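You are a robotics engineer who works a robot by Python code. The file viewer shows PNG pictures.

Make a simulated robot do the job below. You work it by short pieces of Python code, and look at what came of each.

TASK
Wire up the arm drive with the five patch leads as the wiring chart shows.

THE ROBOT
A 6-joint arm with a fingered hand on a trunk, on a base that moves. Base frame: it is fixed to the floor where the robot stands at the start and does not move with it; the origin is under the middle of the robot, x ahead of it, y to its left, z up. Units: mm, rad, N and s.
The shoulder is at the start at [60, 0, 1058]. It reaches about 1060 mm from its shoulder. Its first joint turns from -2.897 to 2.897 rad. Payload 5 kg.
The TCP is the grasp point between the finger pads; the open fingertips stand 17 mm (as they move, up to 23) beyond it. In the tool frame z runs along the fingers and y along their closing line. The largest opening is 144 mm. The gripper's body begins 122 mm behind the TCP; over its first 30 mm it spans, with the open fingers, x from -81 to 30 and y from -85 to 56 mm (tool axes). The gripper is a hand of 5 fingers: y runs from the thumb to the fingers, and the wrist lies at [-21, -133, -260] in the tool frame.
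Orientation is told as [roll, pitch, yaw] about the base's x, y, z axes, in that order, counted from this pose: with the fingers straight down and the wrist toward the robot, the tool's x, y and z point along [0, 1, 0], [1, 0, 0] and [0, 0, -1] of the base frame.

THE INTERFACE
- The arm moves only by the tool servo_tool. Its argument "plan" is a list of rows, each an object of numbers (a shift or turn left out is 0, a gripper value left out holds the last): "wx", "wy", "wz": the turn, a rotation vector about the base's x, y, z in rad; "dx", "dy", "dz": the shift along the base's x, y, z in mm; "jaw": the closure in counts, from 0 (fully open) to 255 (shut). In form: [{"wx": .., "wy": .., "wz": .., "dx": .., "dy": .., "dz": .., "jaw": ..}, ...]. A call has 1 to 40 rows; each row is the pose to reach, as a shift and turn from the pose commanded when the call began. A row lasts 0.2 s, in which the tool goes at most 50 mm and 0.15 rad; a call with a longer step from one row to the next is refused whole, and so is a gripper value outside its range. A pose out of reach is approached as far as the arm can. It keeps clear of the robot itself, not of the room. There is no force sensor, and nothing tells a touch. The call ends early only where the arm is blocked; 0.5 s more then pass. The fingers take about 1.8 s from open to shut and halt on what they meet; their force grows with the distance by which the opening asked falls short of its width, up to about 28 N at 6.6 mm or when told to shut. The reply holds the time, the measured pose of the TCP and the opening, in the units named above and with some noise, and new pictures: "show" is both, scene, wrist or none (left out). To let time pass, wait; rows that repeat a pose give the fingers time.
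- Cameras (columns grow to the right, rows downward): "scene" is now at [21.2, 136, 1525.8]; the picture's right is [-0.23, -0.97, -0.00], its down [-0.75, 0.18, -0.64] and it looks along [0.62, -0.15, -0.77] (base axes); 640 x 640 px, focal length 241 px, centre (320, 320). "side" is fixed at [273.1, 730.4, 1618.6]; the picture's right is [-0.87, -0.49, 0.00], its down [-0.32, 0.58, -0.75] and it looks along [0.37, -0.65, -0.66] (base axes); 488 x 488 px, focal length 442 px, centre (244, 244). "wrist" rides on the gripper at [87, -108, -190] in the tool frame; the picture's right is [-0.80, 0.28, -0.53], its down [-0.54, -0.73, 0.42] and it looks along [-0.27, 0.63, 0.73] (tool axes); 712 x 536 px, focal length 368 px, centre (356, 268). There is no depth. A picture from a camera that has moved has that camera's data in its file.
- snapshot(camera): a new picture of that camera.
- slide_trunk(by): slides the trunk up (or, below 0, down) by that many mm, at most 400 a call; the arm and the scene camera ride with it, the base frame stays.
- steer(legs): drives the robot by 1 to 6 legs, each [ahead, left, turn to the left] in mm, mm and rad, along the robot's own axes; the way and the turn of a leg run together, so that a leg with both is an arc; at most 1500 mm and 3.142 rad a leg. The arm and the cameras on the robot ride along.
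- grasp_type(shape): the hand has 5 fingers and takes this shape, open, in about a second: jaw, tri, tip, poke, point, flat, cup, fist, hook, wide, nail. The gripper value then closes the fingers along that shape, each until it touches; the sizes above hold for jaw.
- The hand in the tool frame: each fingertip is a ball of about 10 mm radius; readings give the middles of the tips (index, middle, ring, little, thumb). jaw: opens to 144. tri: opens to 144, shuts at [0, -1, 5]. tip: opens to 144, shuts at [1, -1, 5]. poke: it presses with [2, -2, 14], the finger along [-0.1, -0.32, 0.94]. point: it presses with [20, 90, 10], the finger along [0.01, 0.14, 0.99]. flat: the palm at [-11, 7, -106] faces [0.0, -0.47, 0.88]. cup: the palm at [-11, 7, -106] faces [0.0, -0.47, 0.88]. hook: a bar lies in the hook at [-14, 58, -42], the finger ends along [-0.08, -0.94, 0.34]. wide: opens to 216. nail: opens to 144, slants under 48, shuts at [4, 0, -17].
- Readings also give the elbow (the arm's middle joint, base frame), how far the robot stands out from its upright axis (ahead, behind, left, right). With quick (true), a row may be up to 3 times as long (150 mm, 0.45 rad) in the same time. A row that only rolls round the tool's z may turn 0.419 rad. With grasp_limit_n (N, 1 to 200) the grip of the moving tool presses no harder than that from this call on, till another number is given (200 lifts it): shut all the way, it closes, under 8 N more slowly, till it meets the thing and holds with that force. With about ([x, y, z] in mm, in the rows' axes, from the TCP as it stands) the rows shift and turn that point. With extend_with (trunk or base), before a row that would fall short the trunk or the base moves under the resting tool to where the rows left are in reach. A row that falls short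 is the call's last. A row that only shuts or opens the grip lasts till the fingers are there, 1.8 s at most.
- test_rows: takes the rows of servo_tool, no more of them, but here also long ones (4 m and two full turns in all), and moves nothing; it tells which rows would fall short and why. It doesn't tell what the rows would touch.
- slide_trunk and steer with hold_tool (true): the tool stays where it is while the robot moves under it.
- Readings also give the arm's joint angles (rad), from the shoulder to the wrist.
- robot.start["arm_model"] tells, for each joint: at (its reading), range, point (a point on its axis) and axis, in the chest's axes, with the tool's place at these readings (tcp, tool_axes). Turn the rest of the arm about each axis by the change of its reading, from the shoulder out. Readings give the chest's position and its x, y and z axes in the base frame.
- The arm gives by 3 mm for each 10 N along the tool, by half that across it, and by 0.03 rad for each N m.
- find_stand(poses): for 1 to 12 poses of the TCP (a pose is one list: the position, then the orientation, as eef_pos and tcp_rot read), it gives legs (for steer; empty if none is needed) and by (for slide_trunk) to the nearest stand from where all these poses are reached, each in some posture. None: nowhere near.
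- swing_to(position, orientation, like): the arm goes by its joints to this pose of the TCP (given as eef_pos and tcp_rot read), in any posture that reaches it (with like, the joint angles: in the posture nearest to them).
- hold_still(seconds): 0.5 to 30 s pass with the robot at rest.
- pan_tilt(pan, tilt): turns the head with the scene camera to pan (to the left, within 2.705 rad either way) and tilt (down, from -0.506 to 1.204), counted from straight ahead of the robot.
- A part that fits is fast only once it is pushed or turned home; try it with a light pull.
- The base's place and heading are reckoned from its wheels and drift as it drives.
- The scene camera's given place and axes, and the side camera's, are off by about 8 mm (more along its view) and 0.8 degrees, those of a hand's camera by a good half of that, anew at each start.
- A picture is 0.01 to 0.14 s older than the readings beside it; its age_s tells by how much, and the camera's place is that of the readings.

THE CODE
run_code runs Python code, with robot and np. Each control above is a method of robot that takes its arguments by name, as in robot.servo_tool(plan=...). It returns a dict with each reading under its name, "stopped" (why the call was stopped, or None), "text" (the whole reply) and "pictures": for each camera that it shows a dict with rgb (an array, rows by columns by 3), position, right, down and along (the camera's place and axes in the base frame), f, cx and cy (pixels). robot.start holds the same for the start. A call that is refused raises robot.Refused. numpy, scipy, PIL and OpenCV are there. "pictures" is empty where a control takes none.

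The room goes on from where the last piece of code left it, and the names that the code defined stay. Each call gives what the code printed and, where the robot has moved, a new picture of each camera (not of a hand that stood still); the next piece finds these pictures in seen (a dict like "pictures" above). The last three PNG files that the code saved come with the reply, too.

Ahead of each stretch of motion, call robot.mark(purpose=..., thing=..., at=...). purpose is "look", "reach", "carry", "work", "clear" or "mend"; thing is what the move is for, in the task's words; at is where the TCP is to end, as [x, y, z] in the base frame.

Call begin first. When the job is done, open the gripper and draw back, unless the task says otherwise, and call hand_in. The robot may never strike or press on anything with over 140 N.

Request:
begin()

```text
The code runs in /workdir/runs/start0.
time_s: 0.0
eef_pos: [351.0, -363.8, 1128.2]
tcp_rot: [-0.002, 0.001, 0.0]
width: 143.7
shape: jaw
fingertips: [[9.4, 81.2, 4.5], [-16.4, 81.7, 5.9], [-39.2, 83.2, -0.2], [-60.6, 80.0, -25.9], [-0.1, -82.7, 3.3]]
joint angles: [1.182, -0.098, 0.0, 1.824, 0.223, 1.438, -1.761]
elbow: [60.0, -2.2, 1414.0]
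trunk travel left (down, up): [-467.0, 123.0]
robot x, y, heading: [3.7, 1.9, -0.003]
stands out: [459.0, 319.0, 319.0, 453.0]
chest position: [0.2, 0.5, 1057.5]
chest axes: [[1.0, 0.0, -0.0001], [0.0, 1.0, 0.0005], [0.0001, -0.0005, 1.0]]
head pan, tilt: [-0.23, 0.88]
at 0 s; pictures: scene, wrist, side
```

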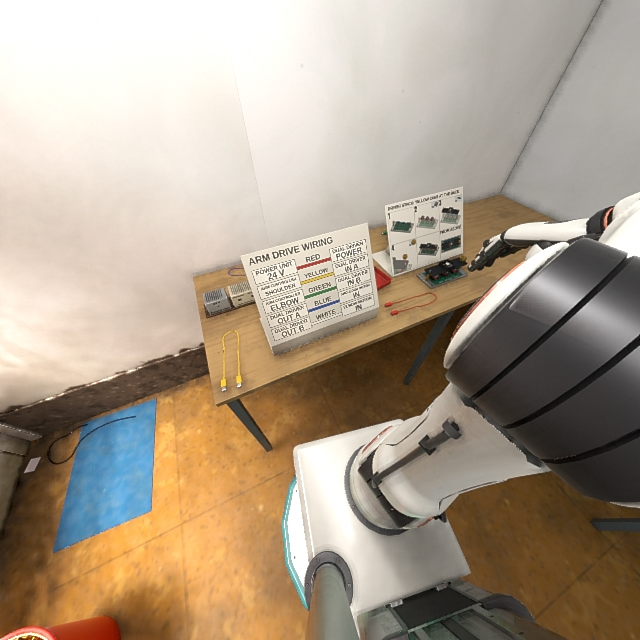

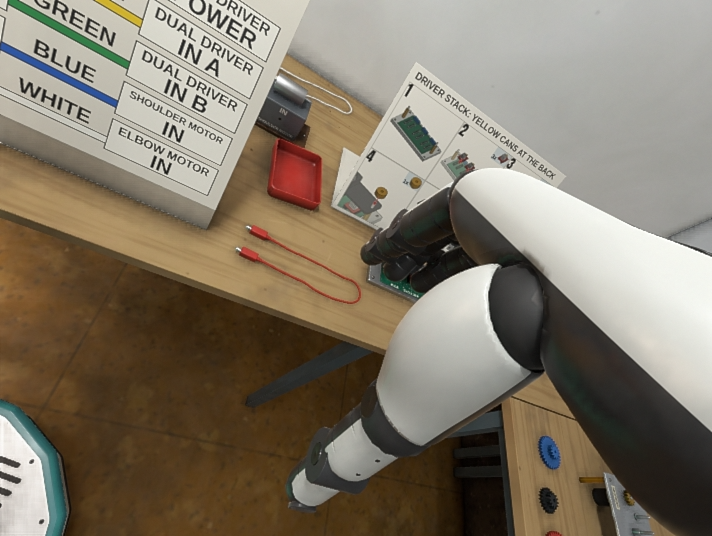

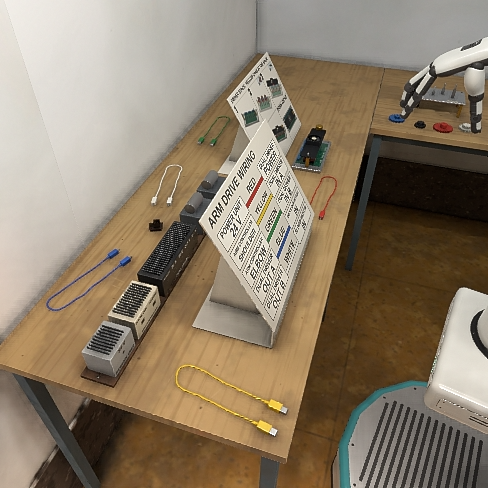

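```python
from PIL import Image
import json
print(robot.start.keys())
print(robot.start['text'])
print(robot.start['arm_model'])
P=robot.start['pictures']
for k,v in P.items():
    print(k,{a:(b if a!='rgb' else b.shape) for a,b in v.items()})
def crop(p,box,s,name):
    im=Image.fromarray(p['rgb']).crop(box)
    im=im.resize((int(im.width*s),int(im.height*s)),Image.LANCZOS); im.save(name)
crop(P['scene'],(180,170,500,420),4,'a.png')
crop(P['side'],(0,40,400,460),3,'b.png')
crop(P['wrist'],(0,0,600,400),2,'c.png')
```

```text
dict_keys(['stopped', 'text', 'time_s', 'eef_pos', 'tcp_rot', 'width', 'shape', 'fingertips', 'joint angles', 'elbow', 'trunk travel left (down, up)', 'robot x, y, heading', 'stands out', 'chest position', 'chest axes', 'head pan, tilt', 'pictures', 'arm_model'])
time_s: 0.0
eef_pos: [351.0, -363.8, 1128.2]
tcp_rot: [-0.002, 0.001, 0.0]
width: 143.7
shape: jaw
fingertips: [[9.4, 81.2, 4.5], [-16.4, 81.7, 5.9], [-39.2, 83.2, -0.2], [-60.6, 80.0, -25.9], [-0.1, -82.7, 3.3]]
joint angles: [1.182, -0.098, 0.0, 1.824, 0.223, 1.438, -1.761]
elbow: [60.0, -2.2, 1414.0]
trunk travel left (down, up): [-467.0, 123.0]
robot x, y, heading: [3.7, 1.9, -0.003]
stands out: [459.0, 319.0, 319.0, 453.0]
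chest position: [0.2, 0.5, 1057.5]
chest axes: [[1.0, 0.0, -0.0001], [0.0, 1.0, 0.0005], [0.0001, -0.0005, 1.0]]
head pan, tilt: [-0.23, 0.88]
{'at': [1.18089, -0.09826, 0.0, 1.82317, 0.2227, 1.43885, -1.76016], 'range': [[-2.86234, 2.86234], [-1.46608, 2.05949], [0.0, 0.0], [0.03491, 2.56563], [-2.86234, 2.86234], [-2.86234, 2.86234], [-3.00197, 3.00197]], 'point': [[59.9, 0.4, -171.4], [59.9, 0.5, 0.2], [55.9, 10.2, 105.9], [61.5, -3.3, 356.1], [113.1, -128.9, 374.7], [217.8, -383.9, 332.0], [260.0, -383.9, 276.1]], 'axis': [[0.0001, -0.0005, -1.0], [0.925, 0.3801, -0.0001], [0.0, 0.0, 0.0], [0.925, 0.3801, -0.0001], [0.3756, -0.9141, -0.1531], [0.9802, -0.1633, 0.1123], [0.6017, -0.0006, -0.7987]], 'slides': [False, False, False, False, False, False, False], 'tcp': [351.1, -362.7, 71.8], 'tool_axes': [[0.0003, 1.0, -0.0005], [1.0, -0.0003, -0.0001], [-0.0001, -0.0005, -1.0]]}
scene {'position': array([  21.2,  136. , 1525.8]), 'right': array([-2.284e-01, -9.736e-01, -4.000e-04]), 'down': array([-0.7501,  0.1763, -0.6374]), 'along': array([ 0.6207, -0.1453, -0.7705]), 'f': 241.1, 'cx': 320.0, 'cy': 320.0, 'age_s': 0.095, 'rgb': (640, 640, 3)}
wrist {'position': array([ 243.2, -275.2, 1319.4]), 'right': array([ 0.2832, -0.7969,  0.5336]), 'down': array([-0.7272, -0.5412, -0.4223]), 'along': array([ 0.6253, -0.2684, -0.7327]), 'f': 368.3, 'cx': 356.0, 'cy': 268.0, 'age_s': 0.085, 'rgb': (536, 712, 3)}
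side {'position': array([ 273.1,  730.4, 1618.6]), 'right': array([-0.8729, -0.488 ,  0.    ]), 'down': array([-0.3237,  0.5791, -0.7482]), 'along': array([ 0.3651, -0.6531, -0.6634]), 'f': 442.4, 'cx': 244.0, 'cy': 244.0, 'age_s': 0.087, 'rgb': (488, 488, 3)}
at 0 s; pictures: a.png, b.png, c.png
```

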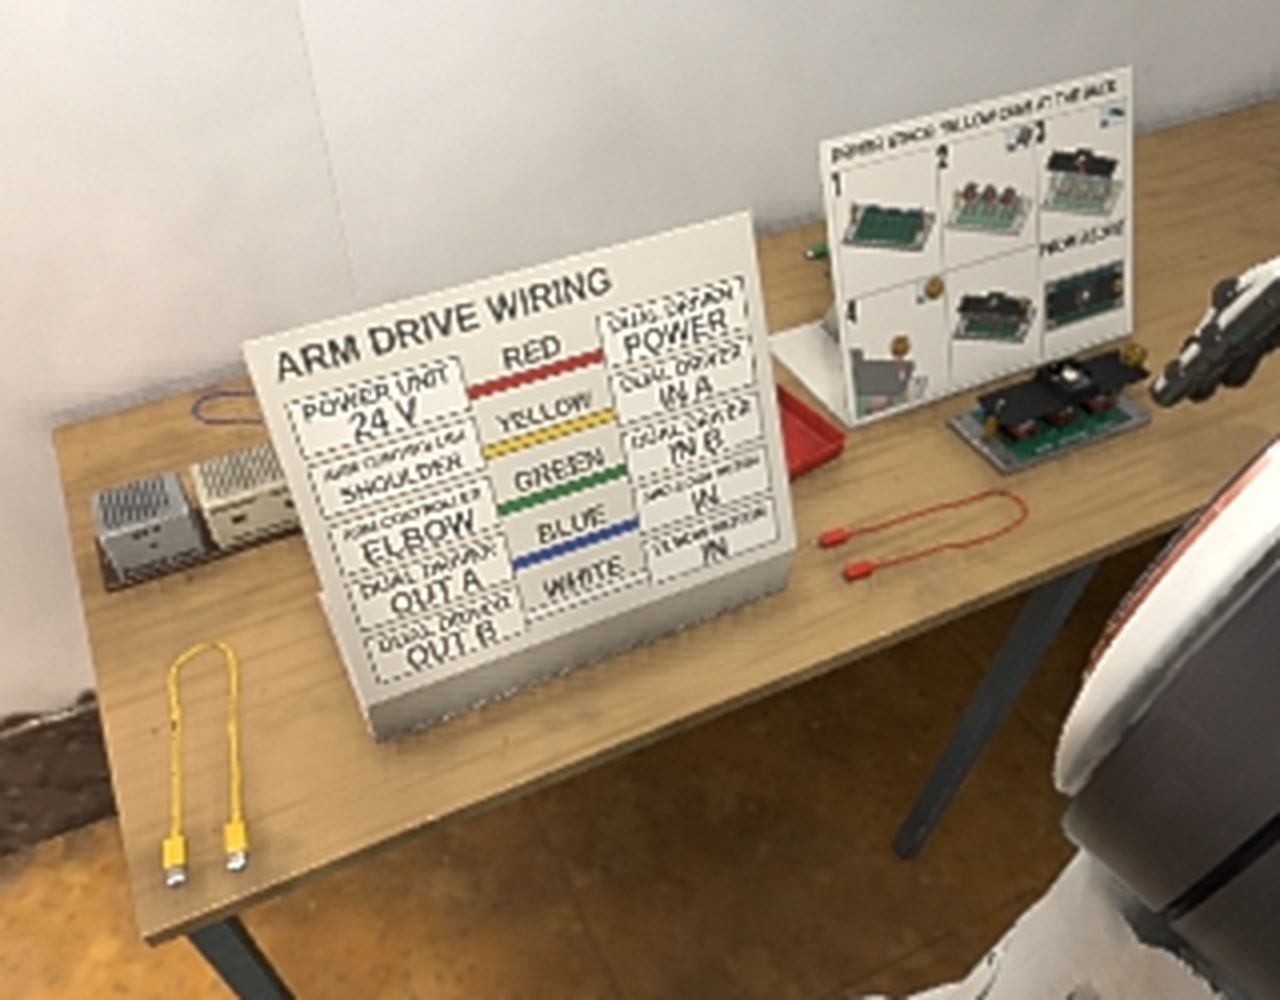

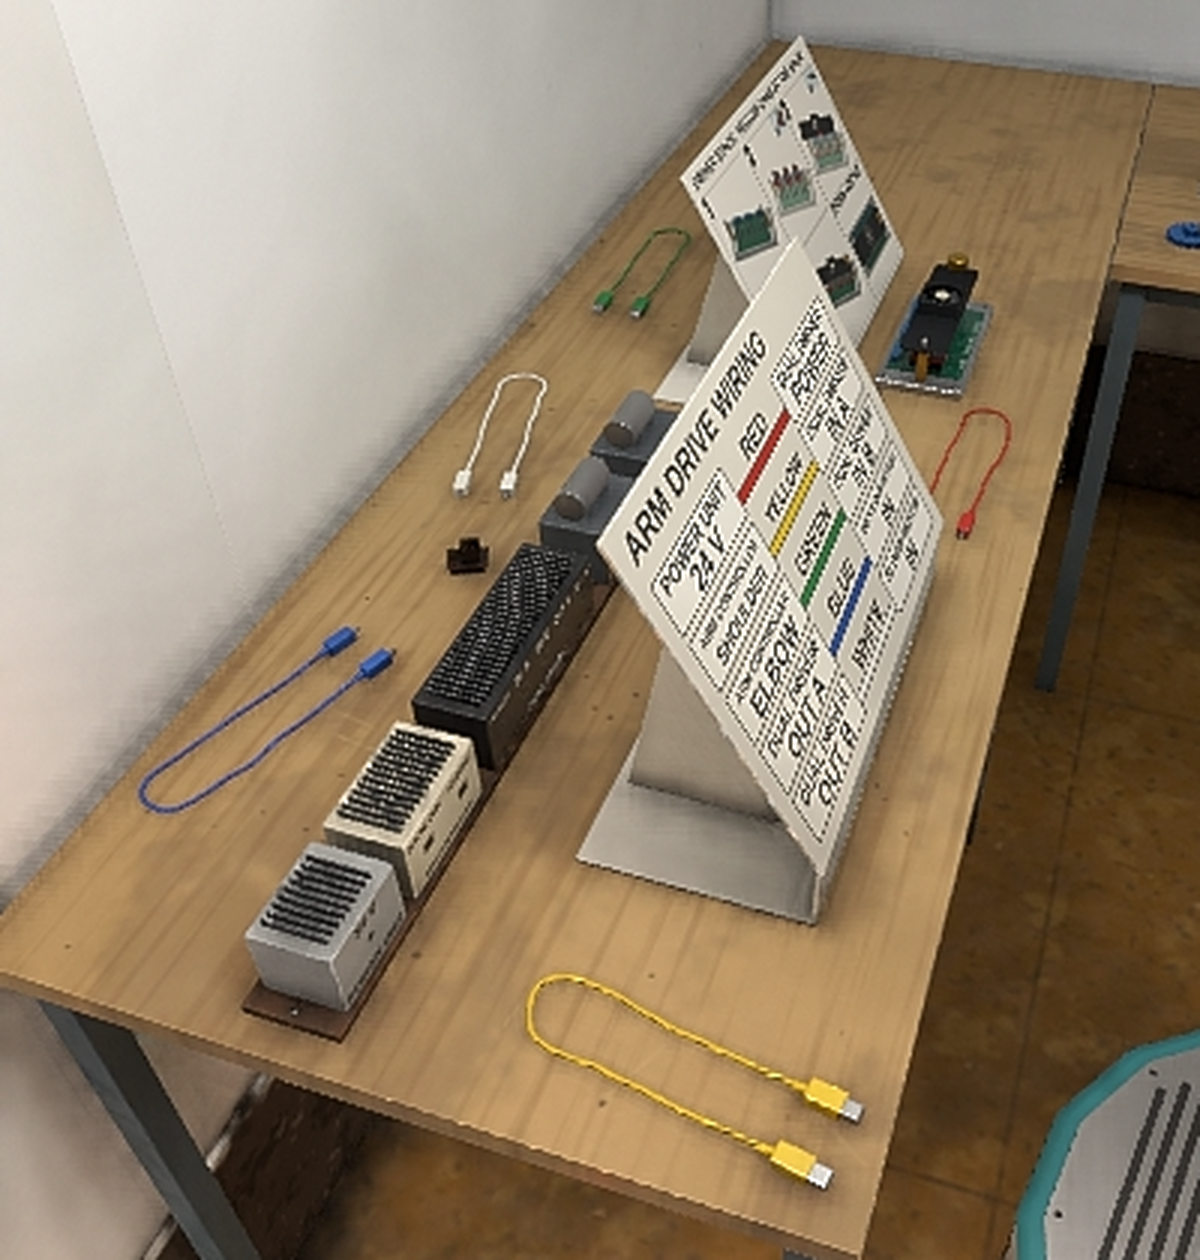

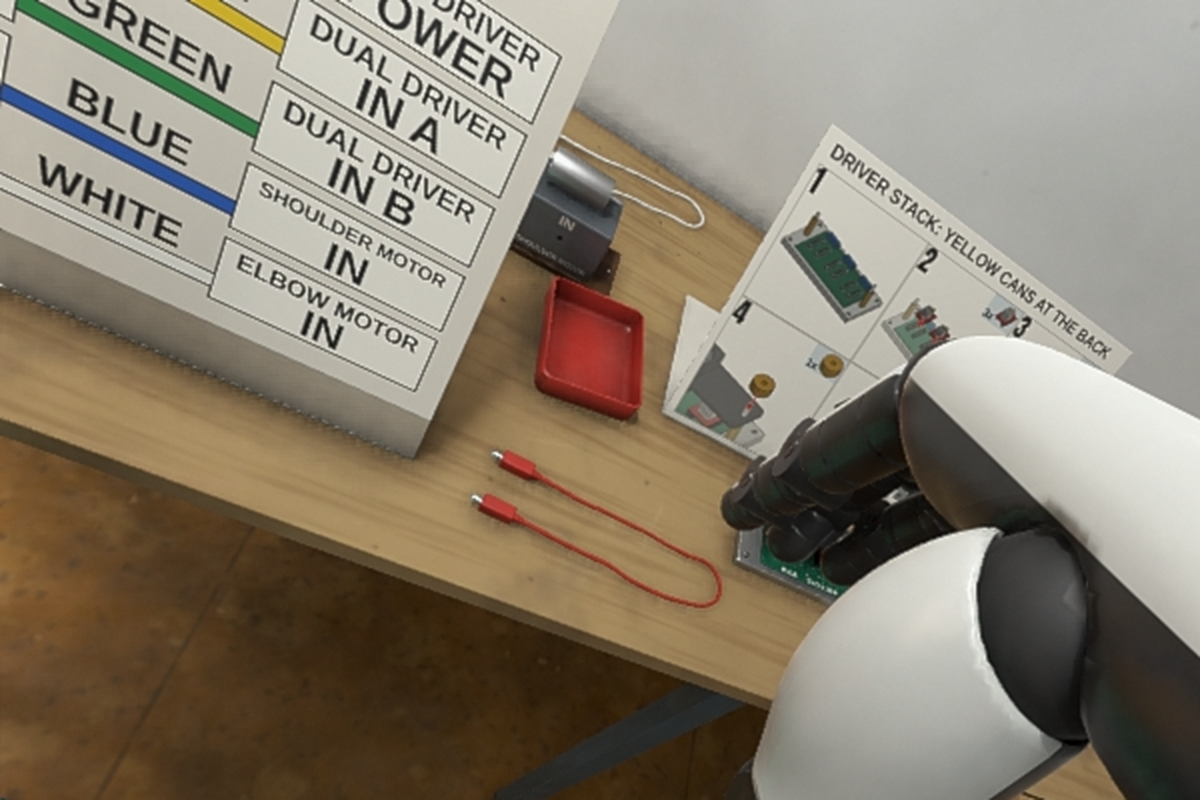

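```python
def ray(p,u,v):
    d=np.array(p['along'])+np.array(p['right'])*(u-p['cx'])/p['f']+np.array(p['down'])*(v-p['cy'])/p['f']
    return np.array(p['position'],float),d/np.linalg.norm(d)
def tri(*obs):
    A=np.zeros((3,3));b=np.zeros(3);R=[]
    for p,u,v in obs:
        o,d=ray(p,u,v);M=np.eye(3)-np.outer(d,d);A+=M;b+=M@o;R.append((o,M))
    x=np.linalg.solve(A,b)
    return x,[round(float(np.linalg.norm(M@(x-o))),1) for o,M in R]
def onz(p,u,v,z):
    o,d=ray(p,u,v);return o+d*(z-o[2])/d[2]
def proj(p,X):
    d=np.array(X,float)-p['position'];z=d@p['along']
    return np.array([p['cx']+p['f']*(d@p['right'])/z,p['cy']+p['f']*(d@p['down'])/z])
np.set_printoptions(precision=1,suppress=True)
S=lambda x,y:(P['scene'],180+x/4,170+y/4)
D=lambda x,y:(P['side'],x/3,40+y/3)
W=lambda x,y:(P['wrist'],x/2,y/2)
pts={'yel1':(S(175,853),D(797,1163)),'yel2':(S(236,836),D(828,1097)),
'tablecorner':(S(147,937),D(862,1252)),
'chartTL':(S(244,340),D(597,543)),'chartTR':(S(751,210),D(797,240)),
'chartBLfoot':(S(378,738),D(817,922)),'chartBL':(S(368,706),D(820,875)),
'chartBR':(S(795,548),D(943,523),W(432,420)),
'chart2TL':(S(819,141),D(681,179),W(833,125)),'chart2TR':(S(1131,66),D(802,37),W(1132,352)),
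'red2':(S(858,571),D(966,522),W(497,508)),
'red1':(S(834,537),W(518,464)),
'board corner':(S(106,590),D(343,1040)),
'tablecorner2':(S(53,430),D(-15,960)),
'psuFL':(S(104,532),D(331,962)),
}
for k,o in pts.items(): print(k,*tri(*o))
```

```text
yel1 [429.1 361.8 791.1] [4.1, 4.1]
yel2 [431.4 312.7 793.4] [3.8, 3.8]
tablecorner [370.4 386.1 776.3] [4.7, 4.7]
chartTL [ 649.2  222.3 1112.5] [4.8, 4.8]
chartTR [ 727.  -193.1 1116.7] [2.6, 2.6]
chartBLfoot [501.2 189.2 788.6] [3.5, 3.5]
chartBL [500.5 189.4 843.8] [5.0, 5.0]
chartBR [ 573.5 -215.4  863.2] [6.5, 4.7, 3.1]
chart2TL [ 925.6 -341.9 1066.4] [5.6, 7.4, 7.8]
chart2TR [ 996.2 -739.9 1075.2] [8.1, 7.6, 10.3]
red2 [ 572.  -288.3  814.7] [8.6, 6.5, 4.4]
red1 [ 604.2 -279.   829.6] [4.1, 4.1]
board corner [741.9 436.5 786.1] [6.2, 6.2]
tablecorner2 [1014.   513.8  784.6] [6.1, 6.1]
psuFL [754.5 417.5 849.9] [3.7, 3.7]
at 0 s; pictures: none, as the robot has not moved
```

```python
th=np.radians(11.0)
def T(X): return np.array([X[0]*np.cos(th)+X[1]*np.sin(th),-X[0]*np.sin(th)+X[1]*np.cos(th),X[2]])
z0=788
for k,(x,y,z) in {'green1':(603,302,z0+5),'green2':(640,307,z0+5),'greenbend':(675,230,z0),'white1':(462,482,z0+5),'white2':(508,484,z0+5),'whitebend':(525,375,z0),
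 'blue1':(341,641,z0+5),'blue2':(378,663,z0+5),'bluebend':(150,805,z0),'yel1':(797,1163,z0+5),'yel2':(828,1097,z0+5),'yelbend':(529,1010,z0),
 'red2':(966,522,z0+5),'redbend':(988,410,z0),'chartfoot back':(577,860,z0),'chartfoot front':(817,922,z0),'rib':(630,782,z0),'black':(467,560,z0+8),
 'psuFL':(331,962,850),'psuFR':(398,868,850),'psuBL':(246,936,850),'ctlFL':(403,862,850),'ctlFR':(472,742,850),'drvFL':(480,722,850),'drvFR':(592,556,850),'drvBL':(413,702,850),
 'mot1':(542,520,845),'mot2':(592,447,845),'chart2foot':(655,398,z0),'table edge':(862,1252,z0),'table edge2':(1110,280,z0),'back':(0,915,z0),'back2':(770,42,z0)}.items():
    X=onz(*D(x,y),z);print(k,X,T(X))
for k,o in pts.items(): print(k,T(tri(*o)[0]))
ims=[robot.snapshot(camera='side')['pictures']['side']['rgb'].astype(float) for i in range(8)]
av=dict(P['side']);av['rgb']=np.mean(ims,0).astype(np.uint8)
crop(av,(60,160,260,400),5,'a.png')
crop(av,(160,350,310,450),7,'b.png')
crop(av,(30,100,250,320),5,'c.png')
```

```text
green1 [1161.1 -521.5  793. ] [1040.2 -733.4  793. ]
green2 [1113.  -533.5  793. ] [ 990.8 -736.1  793. ]
greenbend [1192.1 -750.5  788. ] [1027.  -964.1  788. ]
white1 [1076.7 -123.8  793. ] [1033.3 -327.   793. ]
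white2 [1032.2 -144.6  793. ] [ 985.7 -338.9  793. ]
whitebend [1149.6 -336.3  788. ] [1064.3 -549.5  788. ]
blue1 [1020.3  127.2  793. ] [1025.8  -69.9  793. ]
blue2 [971.5 133.2 793. ] [979.  -54.6 793. ]
bluebend [1026.9  348.7  788. ] [1074.6  146.3  788. ]
yel1 [432.4 360.3 793. ] [493.2 271.2 793. ]
yel2 [435.  310.2 793. ] [486.2 221.5 793. ]
yelbend [648.8 351.7 788. ] [704.  221.4 788. ]
red2 [ 587.3 -318.6  793. ] [ 515.7 -424.8  793. ]
redbend [ 644.9 -532.3  788. ] [ 531.5 -645.5  788. ]
chartfoot back [693.5 225.9 788. ] [723.9  89.4 788. ]
chartfoot front [504.6 186.3 788. ] [530.9  86.6 788. ]
rib [700.5 138.1 788. ] [714.    1.9 788. ]
black [989.3 -19.9 796. ] [ 967.3 -208.3  796. ]
psuFL [758.4 415.2 850. ] [823.7 262.9 850. ]
psuFR [770.1 332.1 850. ] [819.4 179.  850. ]
psuBL [823.4 427.9 850. ] [889.9 262.9 850. ]
ctlFL [770.5 326.1 850. ] [818.6 173.1 850. ]
ctlFR [799.3 207.9 850. ] [824.3  51.6 850. ]
drvFL [807.1 187.4 850. ] [828.1  30.  850. ]
drvFR [845.9 -31.2 850. ] [ 824.4 -192.   850. ]
drvBL [868.2 196.  850. ] [889.7  26.7 850. ]
mot1 [921.4 -58.2 845. ] [ 893.4 -232.9  845. ]
mot2 [ 947.7 -183.2  845. ] [ 895.4 -360.7  845. ]
chart2foot [ 989.2 -368.6  788. ] [ 900.7 -550.6  788. ]
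table edge [373.3 388.5 788. ] [440.5 310.1 788. ]
table edge2 [ 617.5 -903.7  788. ] [  433.7 -1004.9   788. ]
back [1042.4  479.7  788. ] [1114.8  272.   788. ]
back2 [ 1436.5 -1493.3   788. ] [ 1125.2 -1739.9   788. ]
yel1 [490.2 273.2 791.1]
yel2 [483.2 224.6 793.4]
tablecorner [437.2 308.3 776.3]
chartTL [ 679.7   94.3 1112.5]
chartTR [ 676.8 -328.3 1116.7]
chartBLfoot [528.   90.1 788.6]
chartBL [527.4  90.4 843.8]
chartBR [ 521.9 -320.8  863.2]
chart2TL [ 843.4 -512.2 1066.4]
chart2TR [ 836.7 -916.4 1075.2]
red2 [ 506.5 -392.2  814.7]
red1 [ 539.8 -389.1  829.6]
board corner [811.5 286.9 786.1]
tablecorner2 [1093.5  310.9  784.6]
psuFL [820.3 265.9 849.9]
at 0 s; pictures: a.png, b.png, c.png
```

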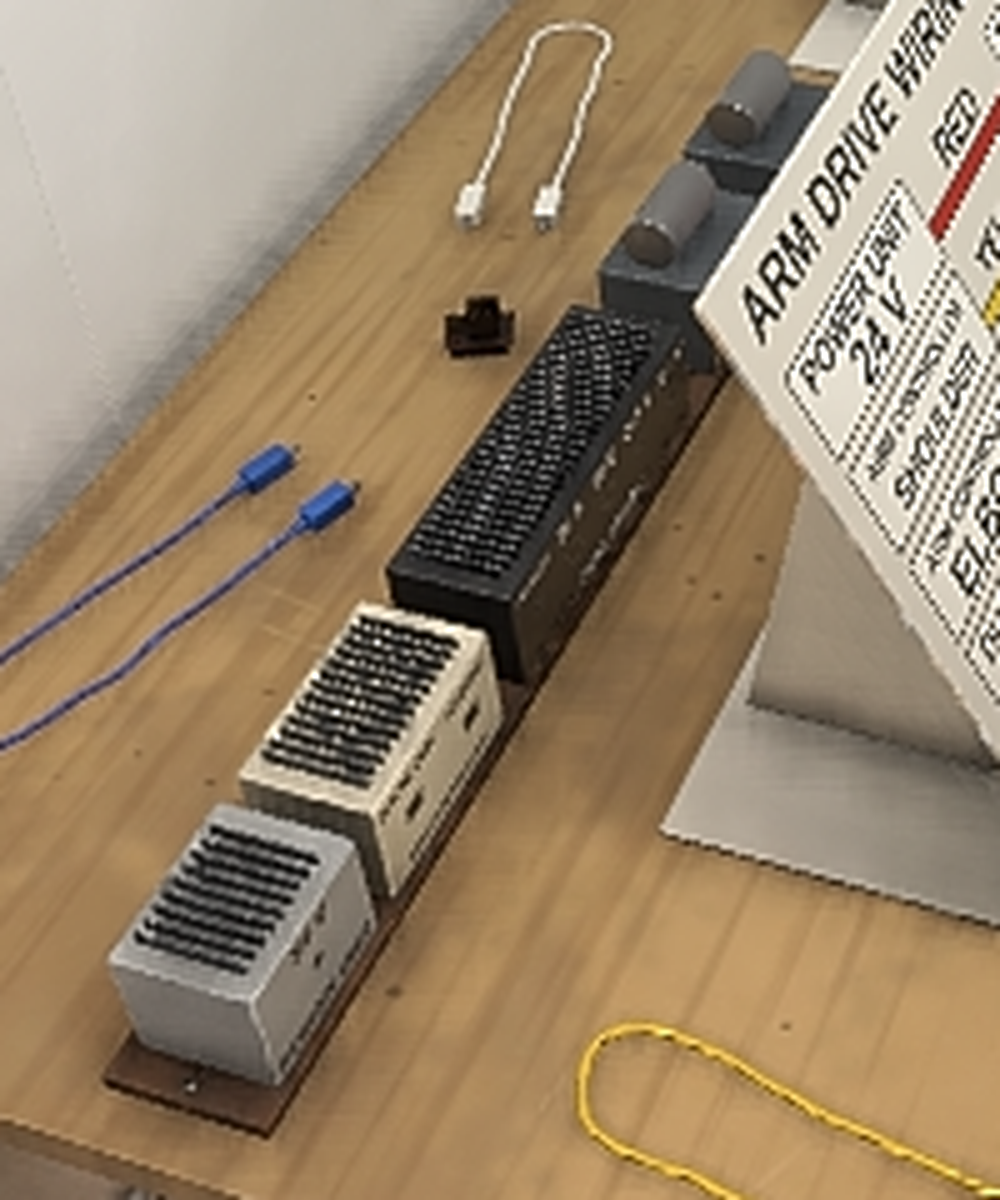

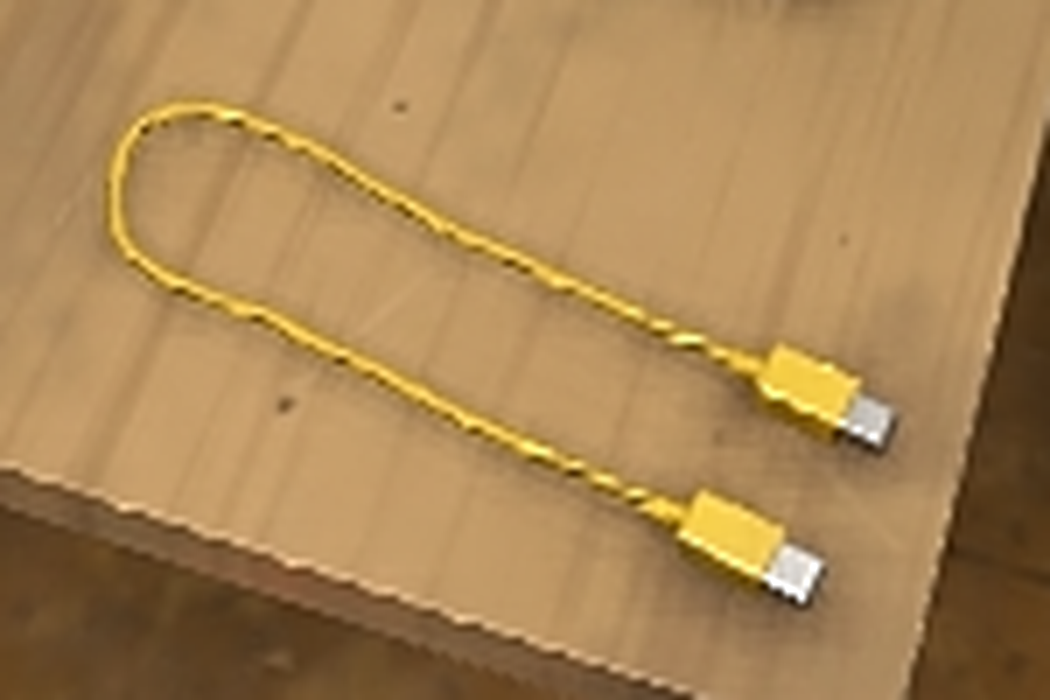

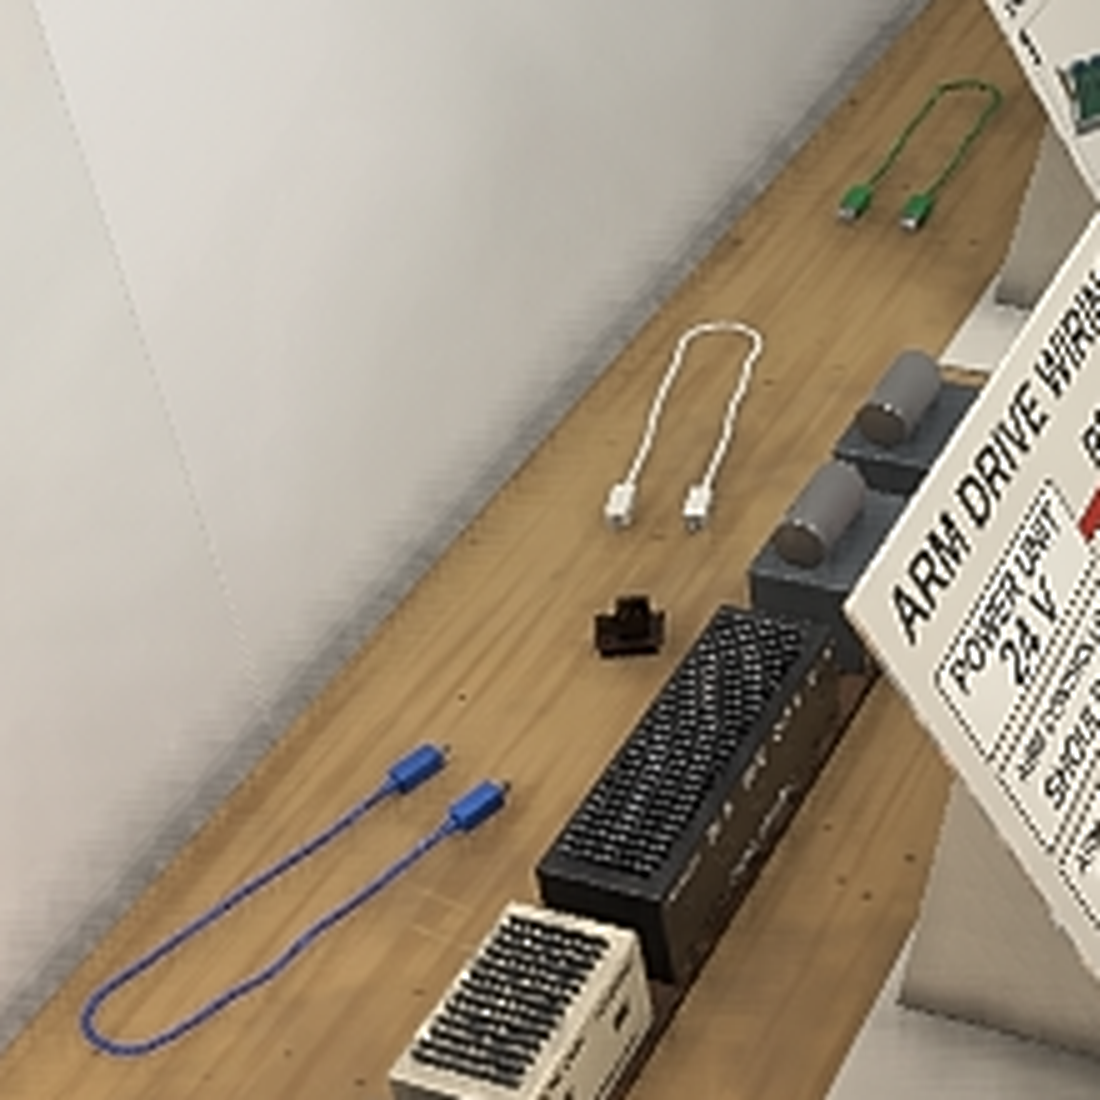

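```python
def Ti(X): return np.array([X[0]*np.cos(th)-X[1]*np.sin(th),X[0]*np.sin(th)+X[1]*np.cos(th),X[2]])
def onplane(p,u,v,ax,val):
    o,d=ray(p,u,v);o=T(o);d=T(d);return o+d*(val-o[ax])/d[ax]
for xy in [(630,782),(668,650),(780,820)]: print('rib',onplane(*D(*xy),1,0),onplane(*D(*xy),1,15))
for xy in [(690,360),(720,265),(655,398)]: print('rib2',onplane(*D(*xy),1,-600),onplane(*D(*xy),2,792))
print('leg',T(onz(P['scene'],406,383,0)),T(onz(P['side'],349,269,0)),T(onz(P['scene'],268,449,0)))
print('chest FL',tri((P['scene'],295,447),(P['side'],431,384)))
print('chest FR',tri((P['scene'],401,420),(P['side'],461,289)))
for k,xy in {'trayFL':(537,388),'trayFR':(640,410),'trayBR':(645,312),'trayBL':(555,278)}.items(): print(k,T(onz(*W(*xy),808)))
print('sock',onplane(*W(561,237),0,822),'red',T(onz(*W(497,508),795)),T(onz(*W(518,464),795)),T(onz(*W(432,455),790)))
crop(P['side'],(320,0,488,488),2.5,'a.png')
crop(P['scene'],(260,170,640,640),2.5,'b.png')
```

```text
rib [714.9   0.  785.6] [708.   15.  804.4]
rib [675.9   0.  946.7] [669.9  15.  961.9]
rib [585.5   0.  785.9] [581.5  15.  804.7]
rib2 [ 874.8 -600.   815. ] [ 888.2 -636.1  792. ]
rib2 [ 837.3 -600.   940.6] [ 931.5 -877.3  792. ]
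rib2 [ 920.7 -600.   754.2] [ 898.3 -544.7  792. ]
leg [ 456.6 -690.8    0. ] [  399.6 -1053.8     0. ] [450.4 273.4   0. ]
chest FL (array([177.7, 162.8, 858.4]), [6.4, 6.4])
chest FR (array([ 172.9, -121.7,  861. ]), [2.3, 2.3])
trayFL [ 646.3 -386.   808. ]
trayFR [ 681.4 -484.4  808. ]
trayBR [ 812.6 -463.3  808. ]
trayBL [ 788.  -365.6  808. ]
sock [ 822.  -354.6  828.4] red [ 521.  -390.9  795. ] [ 570.3 -394.8  795. ] [ 546.2 -329.5  790. ]
at 0 s; pictures: a.png, b.png
```

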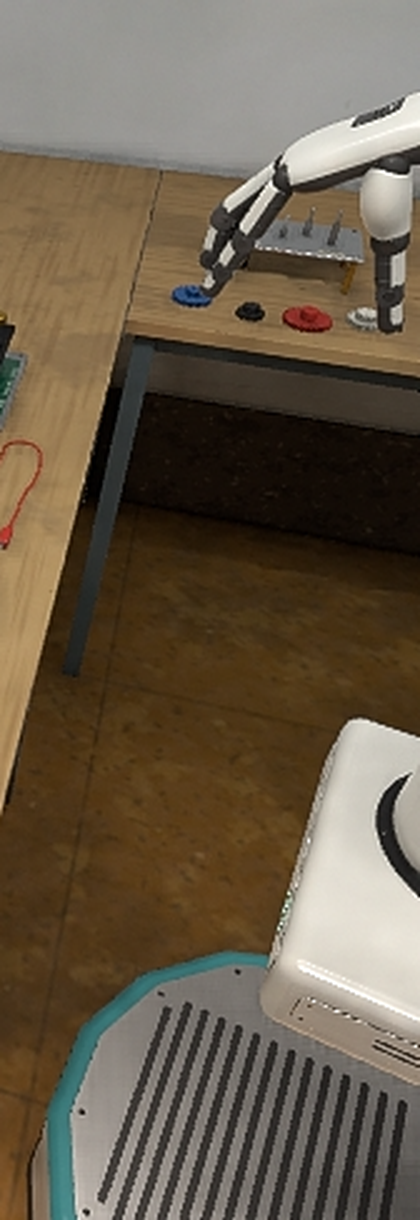

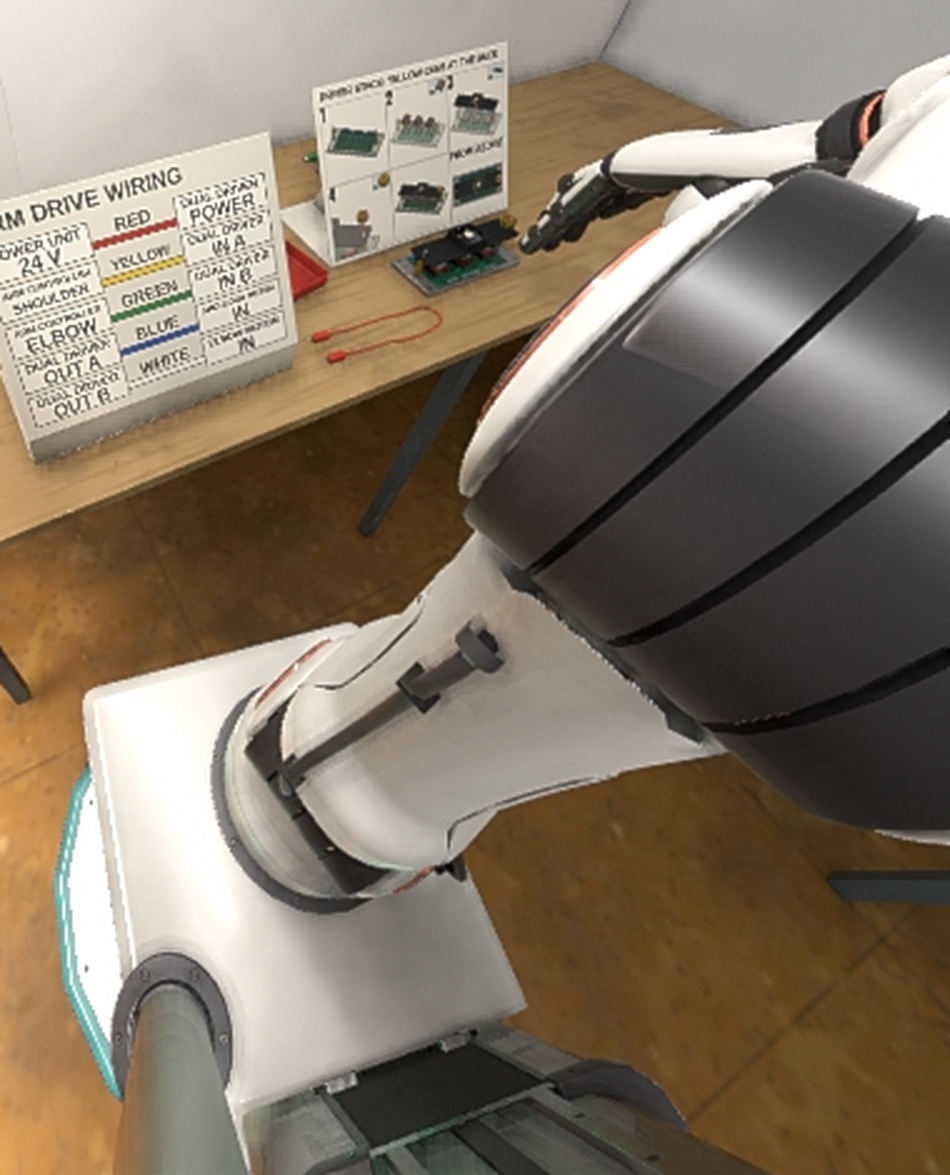

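```python
from scipy.spatial.transform import Rotation as Rot
from scipy.optimize import least_squares
import cv2
def snap(cam,n=6):
    ps=[robot.snapshot(camera=cam)['pictures'][cam] for i in range(n)]
    p=dict(ps[-1]);p['rgb']=np.mean([q['rgb'].astype(float) for q in ps],0).round().astype(np.uint8)
    for k in ('position','right','down','along'): p[k]=np.mean([q[k] for q in ps],0)
    return p
P0={c:snap(c) for c in ('scene','wrist','side')}
r=robot.snapshot(camera='wrist');print(r.keys());print(r['text'])
o,d=ray(P['side'],428.8,386);t=(145-o[1])/d[1];print(o+t*d)
o,d=ray(P['side'],424.8,406);t=(145-o[1])/d[1];print(o+t*d)
for z in (200,250,300,350): print(z,onz(P['side'],334,460,z),onz(P['side'],412,382,z))
crop(P0['side'],(330,20,488,150),6,'a.png')
crop(P0['side'],(320,270,488,488),5,'b.png')
crop(P0['scene'],(450,170,640,300),6,'c.png')
AM=robot.start['arm_model']
R0=np.array([[0,1,0],[1,0,0],[0,0,-1.]]).T
def fk(q):
    # chest frame: returns joint points, tcp, R
    pts=np.array(AM['point']+[AM['tcp']],float);ax=np.array(AM['axis'],float);R=np.array(AM['tool_axes']).T
    for i in range(7):
        if i==2: continue
        M=Rot.from_rotvec(ax[i]/np.linalg.norm(ax[i])*(q[i]-AM['at'][i])).as_matrix()
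        pts[i+1:]=(pts[i+1:]-pts[i])@M.T+pts[i];ax[i+1:]=ax[i+1:]@M.T;R=M@R
    return pts,R,ax
print(fk([0,0,0,0,0,0,0]))
```

```text
dict_keys(['stopped', 'text', 'taken', 'pictures'])
taken
[182.9 145.  830.4]
[172.4 145.  761.8]
200 [313.7  82.8 200. ] [ 166.6 -310.1  200. ]
250 [312.3 105.6 250. ] [ 170.3 -273.4  250. ]
300 [310.9 128.4 300. ] [ 174.1 -236.8  300. ]
350 [309.4 151.2 350. ] [ 177.8 -200.1  350. ]
(array([[  59.9,    0.4, -171.4],
       [  59.9,    0.5,    0.2],
       [  59.8,    0.5,  106.4],
       [  99. ,    0.7,  354. ],
       [  59.9,    0.7,  485.3],
       [  59.8,    0.8,  764.2],
       [  59.9,    0.9,  834.3],
       [ 110.1,   22.3, 1052.3]]), array([[ 0. , -0.8,  0.6],
       [ 1. ,  0. ,  0. ],
       [-0. ,  0.6,  0.8]]), array([[ 0. , -0. , -1. ],
       [ 0. ,  1. , -0. ],
       [ 0. ,  0. ,  0. ],
       [ 0. ,  1. , -0. ],
       [-0. ,  0. ,  1. ],
       [ 0. ,  0.9,  0.5],
       [ 0. ,  0. ,  1. ]]))
at 0 s; pictures: a.png, b.png, c.png
```

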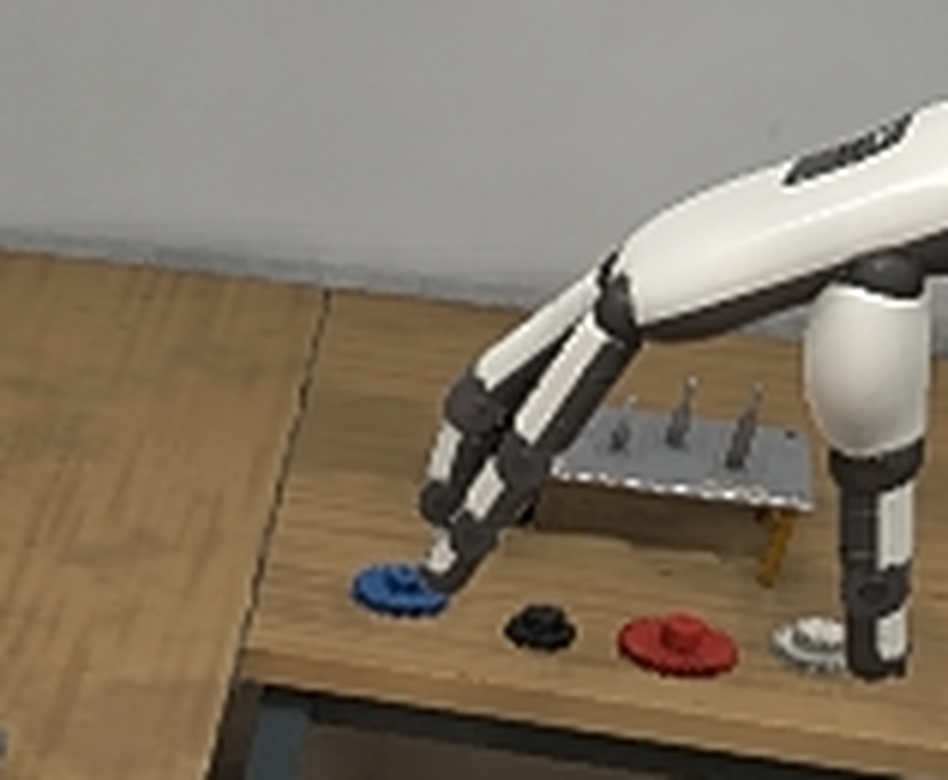

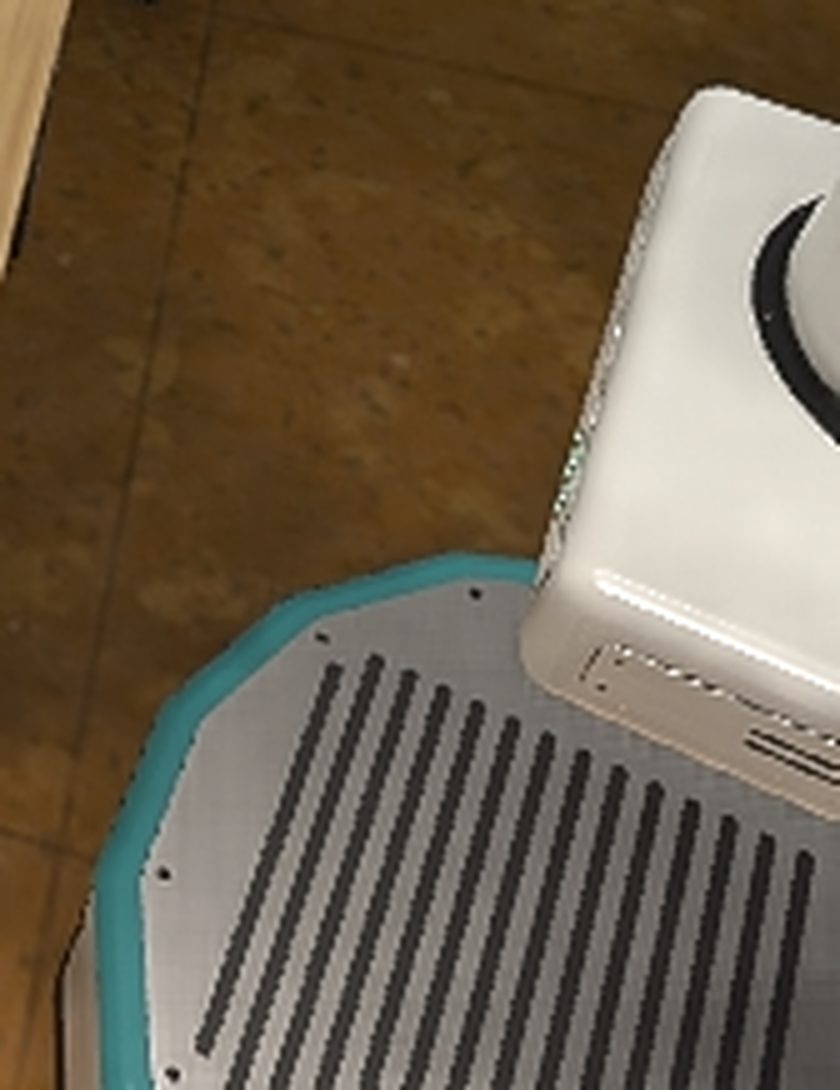

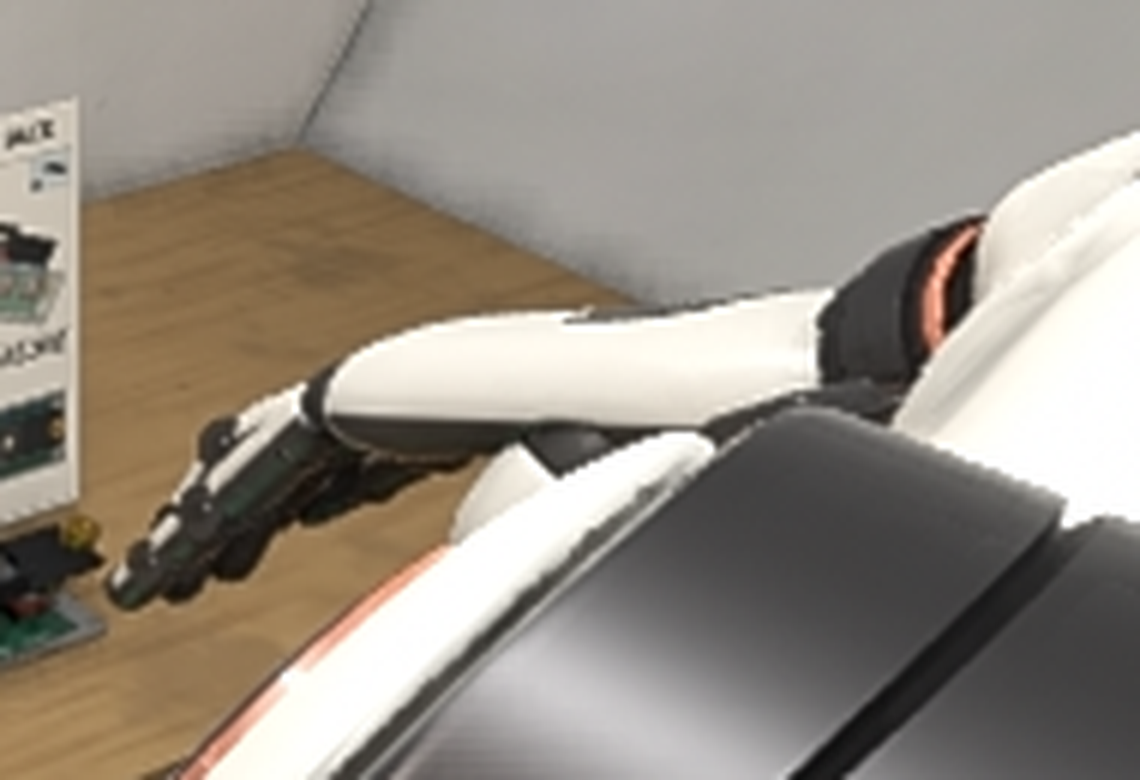

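```python
np.set_printoptions(precision=2,suppress=True)
Rz=lambda a:Rot.from_euler('z',a,degrees=True).as_matrix()
Rx=lambda a:Rot.from_euler('x',a,degrees=True).as_matrix()
Ry=lambda a:Rot.from_euler('y',a,degrees=True).as_matrix()
def Rtool(yaw,lean=0,roll=0):
    # table axes. lean>0: fingers point toward tool +x ; roll>0: wrist moves toward tool +y
    return Rz(yaw)@R0@Ry(lean)@Rx(roll)
rng=np.array(AM['range']);JI=[0,1,3,4,5,6]
def ik(Xc,Rc,q0):
    def f(x):
        q=np.zeros(7);q[JI]=x;p,R,_=fk(q)
        return np.r_[p[-1]-Xc,200*Rot.from_matrix(R@Rc.T).as_rotvec()]
    s=least_squares(f,np.clip(np.array(q0)[JI],rng[JI,0]+1e-3,rng[JI,1]-1e-3),bounds=(rng[JI,0],rng[JI,1]),max_nfev=60)
    q=np.zeros(7);q[JI]=s.x;return q,np.linalg.norm(s.fun)
def grid(a,b,c,n=25,m=25):
    a,b,c=map(lambda x:np.array(x,float),(a,b,c))
    return np.array([a+(b-a)*i+(c-a)*j for i in np.linspace(0,1,n) for j in np.linspace(0,1,m)])
OBS={'chart1':grid((680,94,1114),(680,-328,1114),(528,94,845),50,35),
     'rib1':grid((715,2,790),(715,-236,790),(655,2,1035),30,30),
     'chart2':grid((842,-510,1072),(840,-918,1072),(745,-510,795),50,35),
     'wall':grid((1112,400,790),(1112,-1100,790),(1112,400,1500),100,50)}
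def segd(Pn,a,b):
    t=np.clip((Pn-a)@(b-a)/((b-a)@(b-a)),0,1);return np.linalg.norm(Pn-a-t[:,None]*(b-a),axis=1).min()
def evalpose(stand,X,R,q0=None):
    su,sv,sh,sz=stand;Rb=Rz(sh);c=np.array([su,sv,sz])
    best=[]
    for qq in ([q0] if q0 is not None else [[0,.5,0,1.5,a,b,c_] for a in(-1.5,0,1.5) for b in (-1,1) for c_ in (-1.5,1.5)]):
        q,e=ik(Rb.T@(np.array(X)-c),Rb.T@R,qq)
        if e<1 and not any(np.abs(q-b[0]).max()<.05 for b in best): best.append((q,e))
    if not best: return None
    p=fk(best[0][0])[0]@Rb.T+c
    cam=np.array(X)+R@[87,-108,-190]
    cl={k:(round(segd(o,p[4],p[5])),round(segd(o,p[5],np.array(X)+R@[-21,-30,-125])),round(np.linalg.norm(o-cam,axis=1).min())) for k,o in OBS.items()}
    return [b[0] for b in best],{k:v for k,v in cl.items() if min(v)<130}
poses={'yel':((490,250,800),Rtool(90)),'red':((521,-391,800),Rtool(0)),'blueB':((979,-55,800),Rtool(0)),'white':((1033,-327,800),Rtool(0)),
'psuA':((790,222,822),Rtool(-90)),'ctlA':((790,85,822),Rtool(-90)),'drvA':((790,-160,822),Rtool(-90)),'motA':((790,-355,822),Rtool(-90)),
'drvB':((790,-100,822),Rtool(90)),'motB':((790,-355,822),Rtool(90)),'green':((1040,-733,800),Rtool(0)),'green-90':((991,-733,800),Rtool(-90))}
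for st in [(290,-150,0,1175),(300,-370,-20,1175)]:
    print(st)
    for k,(X,R) in poses.items(): print(' ',k,evalpose(st,X,R))
```

```text
(290, -150, 0, 1175)
  yel ([array([-1.03,  0.53,  0.  ,  2.46, -0.52, -0.61,  0.31])], {'chart1': (123, 114, 186)})
  red None
  blueB ([array([-0.15,  0.76,  0.  ,  1.89, -2.66,  0.2 ,  2.68]), array([-0.15,  0.76,  0.  ,  1.89,  0.58, -0.2 , -0.36])], {'chart1': (121, 174, 227)})
  white ([array([ 0.35,  0.91,  0.  ,  1.58, -1.7 , -0.24,  1.54]), array([ 0.35,  0.91,  0.  ,  1.58,  1.32,  0.24, -1.72])], {'wall': (212, 109, 187)})
  psuA ([array([-0.88,  1.03,  0.  ,  1.27, -0.9 ,  1.66,  2.13])], {})
  ctlA ([array([-0.72,  0.81,  0.  ,  1.7 , -0.9 ,  1.36,  2.25])], {'chart1': (107, 145, 243)})
  drvA ([array([-0.29,  0.61,  0.  ,  2.11, -1.14,  0.99,  2.34]), array([-0.29,  0.61,  0.  ,  2.11,  2.52, -0.99, -0.28])], {'chart1': (69, 94, 222), 'rib1': (123, 90, 210)})
  motA ([array([ 0.17,  0.6 ,  0.  ,  2.15, -1.43,  0.79,  2.29]), array([ 0.17,  0.6 ,  0.  ,  2.15,  2.12, -0.79, -0.44])], {'chart1': (70, 94, 222), 'rib1': (123, 112, 210)})
  drvB ([array([ 0.18,  0.66,  0.  ,  2.01, -1.97, -0.99,  0.9 ]), array([ 0.18,  0.66,  0.  ,  2.01,  0.65,  0.99, -2.77])], {'chart1': (103, 135, 70), 'rib1': (161, 131, 41)})
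  motB ([array([ 0.63,  0.84,  0.  ,  1.64, -2.2 , -1.35,  0.96]), array([ 0.63,  0.84,  0.  ,  1.64,  0.18,  1.35, -2.95])], {'chart2': (39, 39, 121)})
  green None
  green-90 None
(300, -370, -20, 1175)
  yel ([array([-1.62,  0.81,  0.  ,  1.78, -1.1 , -0.22,  0.97]), array([-1.62,  0.81,  0.  ,  1.78,  1.93,  0.22, -2.29])], {'chart1': (123, 114, 186)})
  red None
  blueB ([array([-0.92,  0.9 ,  0.  ,  1.59, -1.43,  0.39,  1.69]), array([-0.92,  0.9 ,  0.  ,  1.59,  1.91, -0.39, -1.25])], {'chart1': (111, 174, 227)})
  white ([array([-0.43,  0.84,  0.  ,  1.73, -2.58,  0.1 ,  2.6 ]), array([-0.43,  0.84,  0.  ,  1.73,  0.61, -0.1 , -0.5 ])], {'wall': (212, 109, 187)})
  psuA None
  ctlA ([array([-1.32,  1.3 ,  0.  ,  0.74, -2.81, -2.03,  0.15]), array([-1.32,  1.3 ,  0.  ,  0.74, -1.02,  2.03,  1.94])], {'chart1': (41, 145, 243)})
  drvA ([array([-1.07,  0.8 ,  0.  ,  1.73, -0.9 ,  1.34,  2.27])], {'chart1': (64, 94, 222), 'rib1': (123, 90, 210)})
  motA ([array([-0.74,  0.63,  0.  ,  2.09, -1.08,  1.04,  2.34]), array([-0.74,  0.63,  0.  ,  2.09,  2.62, -1.04, -0.24])], {'chart1': (69, 94, 222), 'rib1': (123, 112, 210)})
  drvB ([array([-0.68,  0.68,  0.  ,  1.97, -1.72, -0.75,  1.03]), array([-0.68,  0.68,  0.  ,  1.97,  1.03,  0.75, -2.51])], {'chart1': (103, 135, 70), 'rib1': (161, 131, 41)})
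  motB ([array([-0.14,  0.66,  0.  ,  2.02, -1.98, -1.  ,  0.88]), array([-0.14,  0.66,  0.  ,  2.02,  0.63,  1.  , -2.79])], {'chart2': (39, 39, 121)})
  green ([array([ 0.24,  1.08,  0.  ,  1.23, -2.09, -0.5 ,  1.91]), array([ 0.24,  1.08,  0.  ,  1.23,  0.8 ,  0.5 , -1.49])], {'chart2': (41, 67, 113), 'wall': (205, 102, 180)})
  green-90 ([array([-0.02,  1.05,  0.  ,  1.29, -1.16,  0.93,  1.65]), array([-0.02,  1.05,  0.  ,  1.29,  2.47, -0.93, -0.99])], {'chart2': (83, 129, 250), 'wall': (142, 142, 35)})
at 0 s; pictures: none, as the robot has not moved
```

```python
tgt=Ti([305,-150,0])[:2]-np.array([3.7,1.9]);turn=th+0.003
c,s=np.cos(-turn/2),np.sin(-turn/2);leg=[c*tgt[0]-s*tgt[1],s*tgt[0]+c*tgt[1],turn];print(leg)
robot.mark(purpose='look',thing='sockets of the arm drive',at=list(Ti([655,-514,1248])))
r=robot.slide_trunk(by=120);print(r['text'])
P1={c:snap(c) for c in ('scene','wrist','side')}
r=robot.steer(legs=[[float(x) for x in leg]]);print(r['text'])
P2={c:snap(c) for c in ('scene','wrist','side')}
```

```text
[np.float64(313.9248575655719), np.float64(-122.08412318335981), np.float64(0.19498621771937624)]
time_s: 2.0
eef_pos: [351.3, -365.3, 1248.8]
tcp_rot: [-0.002, 0.001, 0.0]
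width: 143.7
shape: jaw
fingertips: [[9.4, 81.2, 4.5], [-16.4, 81.7, 5.9], [-39.2, 83.2, -0.2], [-60.6, 80.0, -25.9], [-0.1, -82.7, 3.3]]
joint angles: [1.182, -0.098, 0.0, 1.822, 0.222, 1.438, -1.761]
elbow: [65.6, -6.1, 1533.5]
trunk travel left (down, up): [-587.0, 3.0]
robot x, y, heading: [3.7, 1.9, -0.003]
stands out: [459.0, 319.0, 319.0, 453.0]
chest position: [0.5, -1.0, 1177.7]
chest axes: [[1.0, 0.0, -0.0001], [0.0, 1.0, 0.0005], [0.0001, -0.0005, 1.0]]
head pan, tilt: [-0.23, 0.88]
time_s: 4.5
eef_pos: [738.2, -376.6, 1248.8]
tcp_rot: [-0.002, 0.002, 0.201]
width: 143.7
shape: jaw
fingertips: [[9.4, 81.2, 4.5], [-16.4, 81.7, 5.9], [-39.2, 83.2, -0.2], [-60.6, 80.0, -25.9], [-0.1, -82.7, 3.3]]
joint angles: [1.182, -0.098, 0.0, 1.822, 0.222, 1.44, -1.759]
elbow: [382.7, -81.8, 1536.1]
trunk travel left (down, up): [-587.0, 3.0]
robot x, y, heading: [318.6, -88.7, 0.199]
stands out: [459.0, 319.0, 319.0, 453.0]
chest position: [322.4, -90.0, 1177.4]
chest axes: [[0.98, 0.1989, -0.0002], [-0.1989, 0.98, 0.0005], [0.0003, -0.0004, 1.0]]
head pan, tilt: [-0.23, 0.88]
at 4 s; pictures: scene, wrist, side
```

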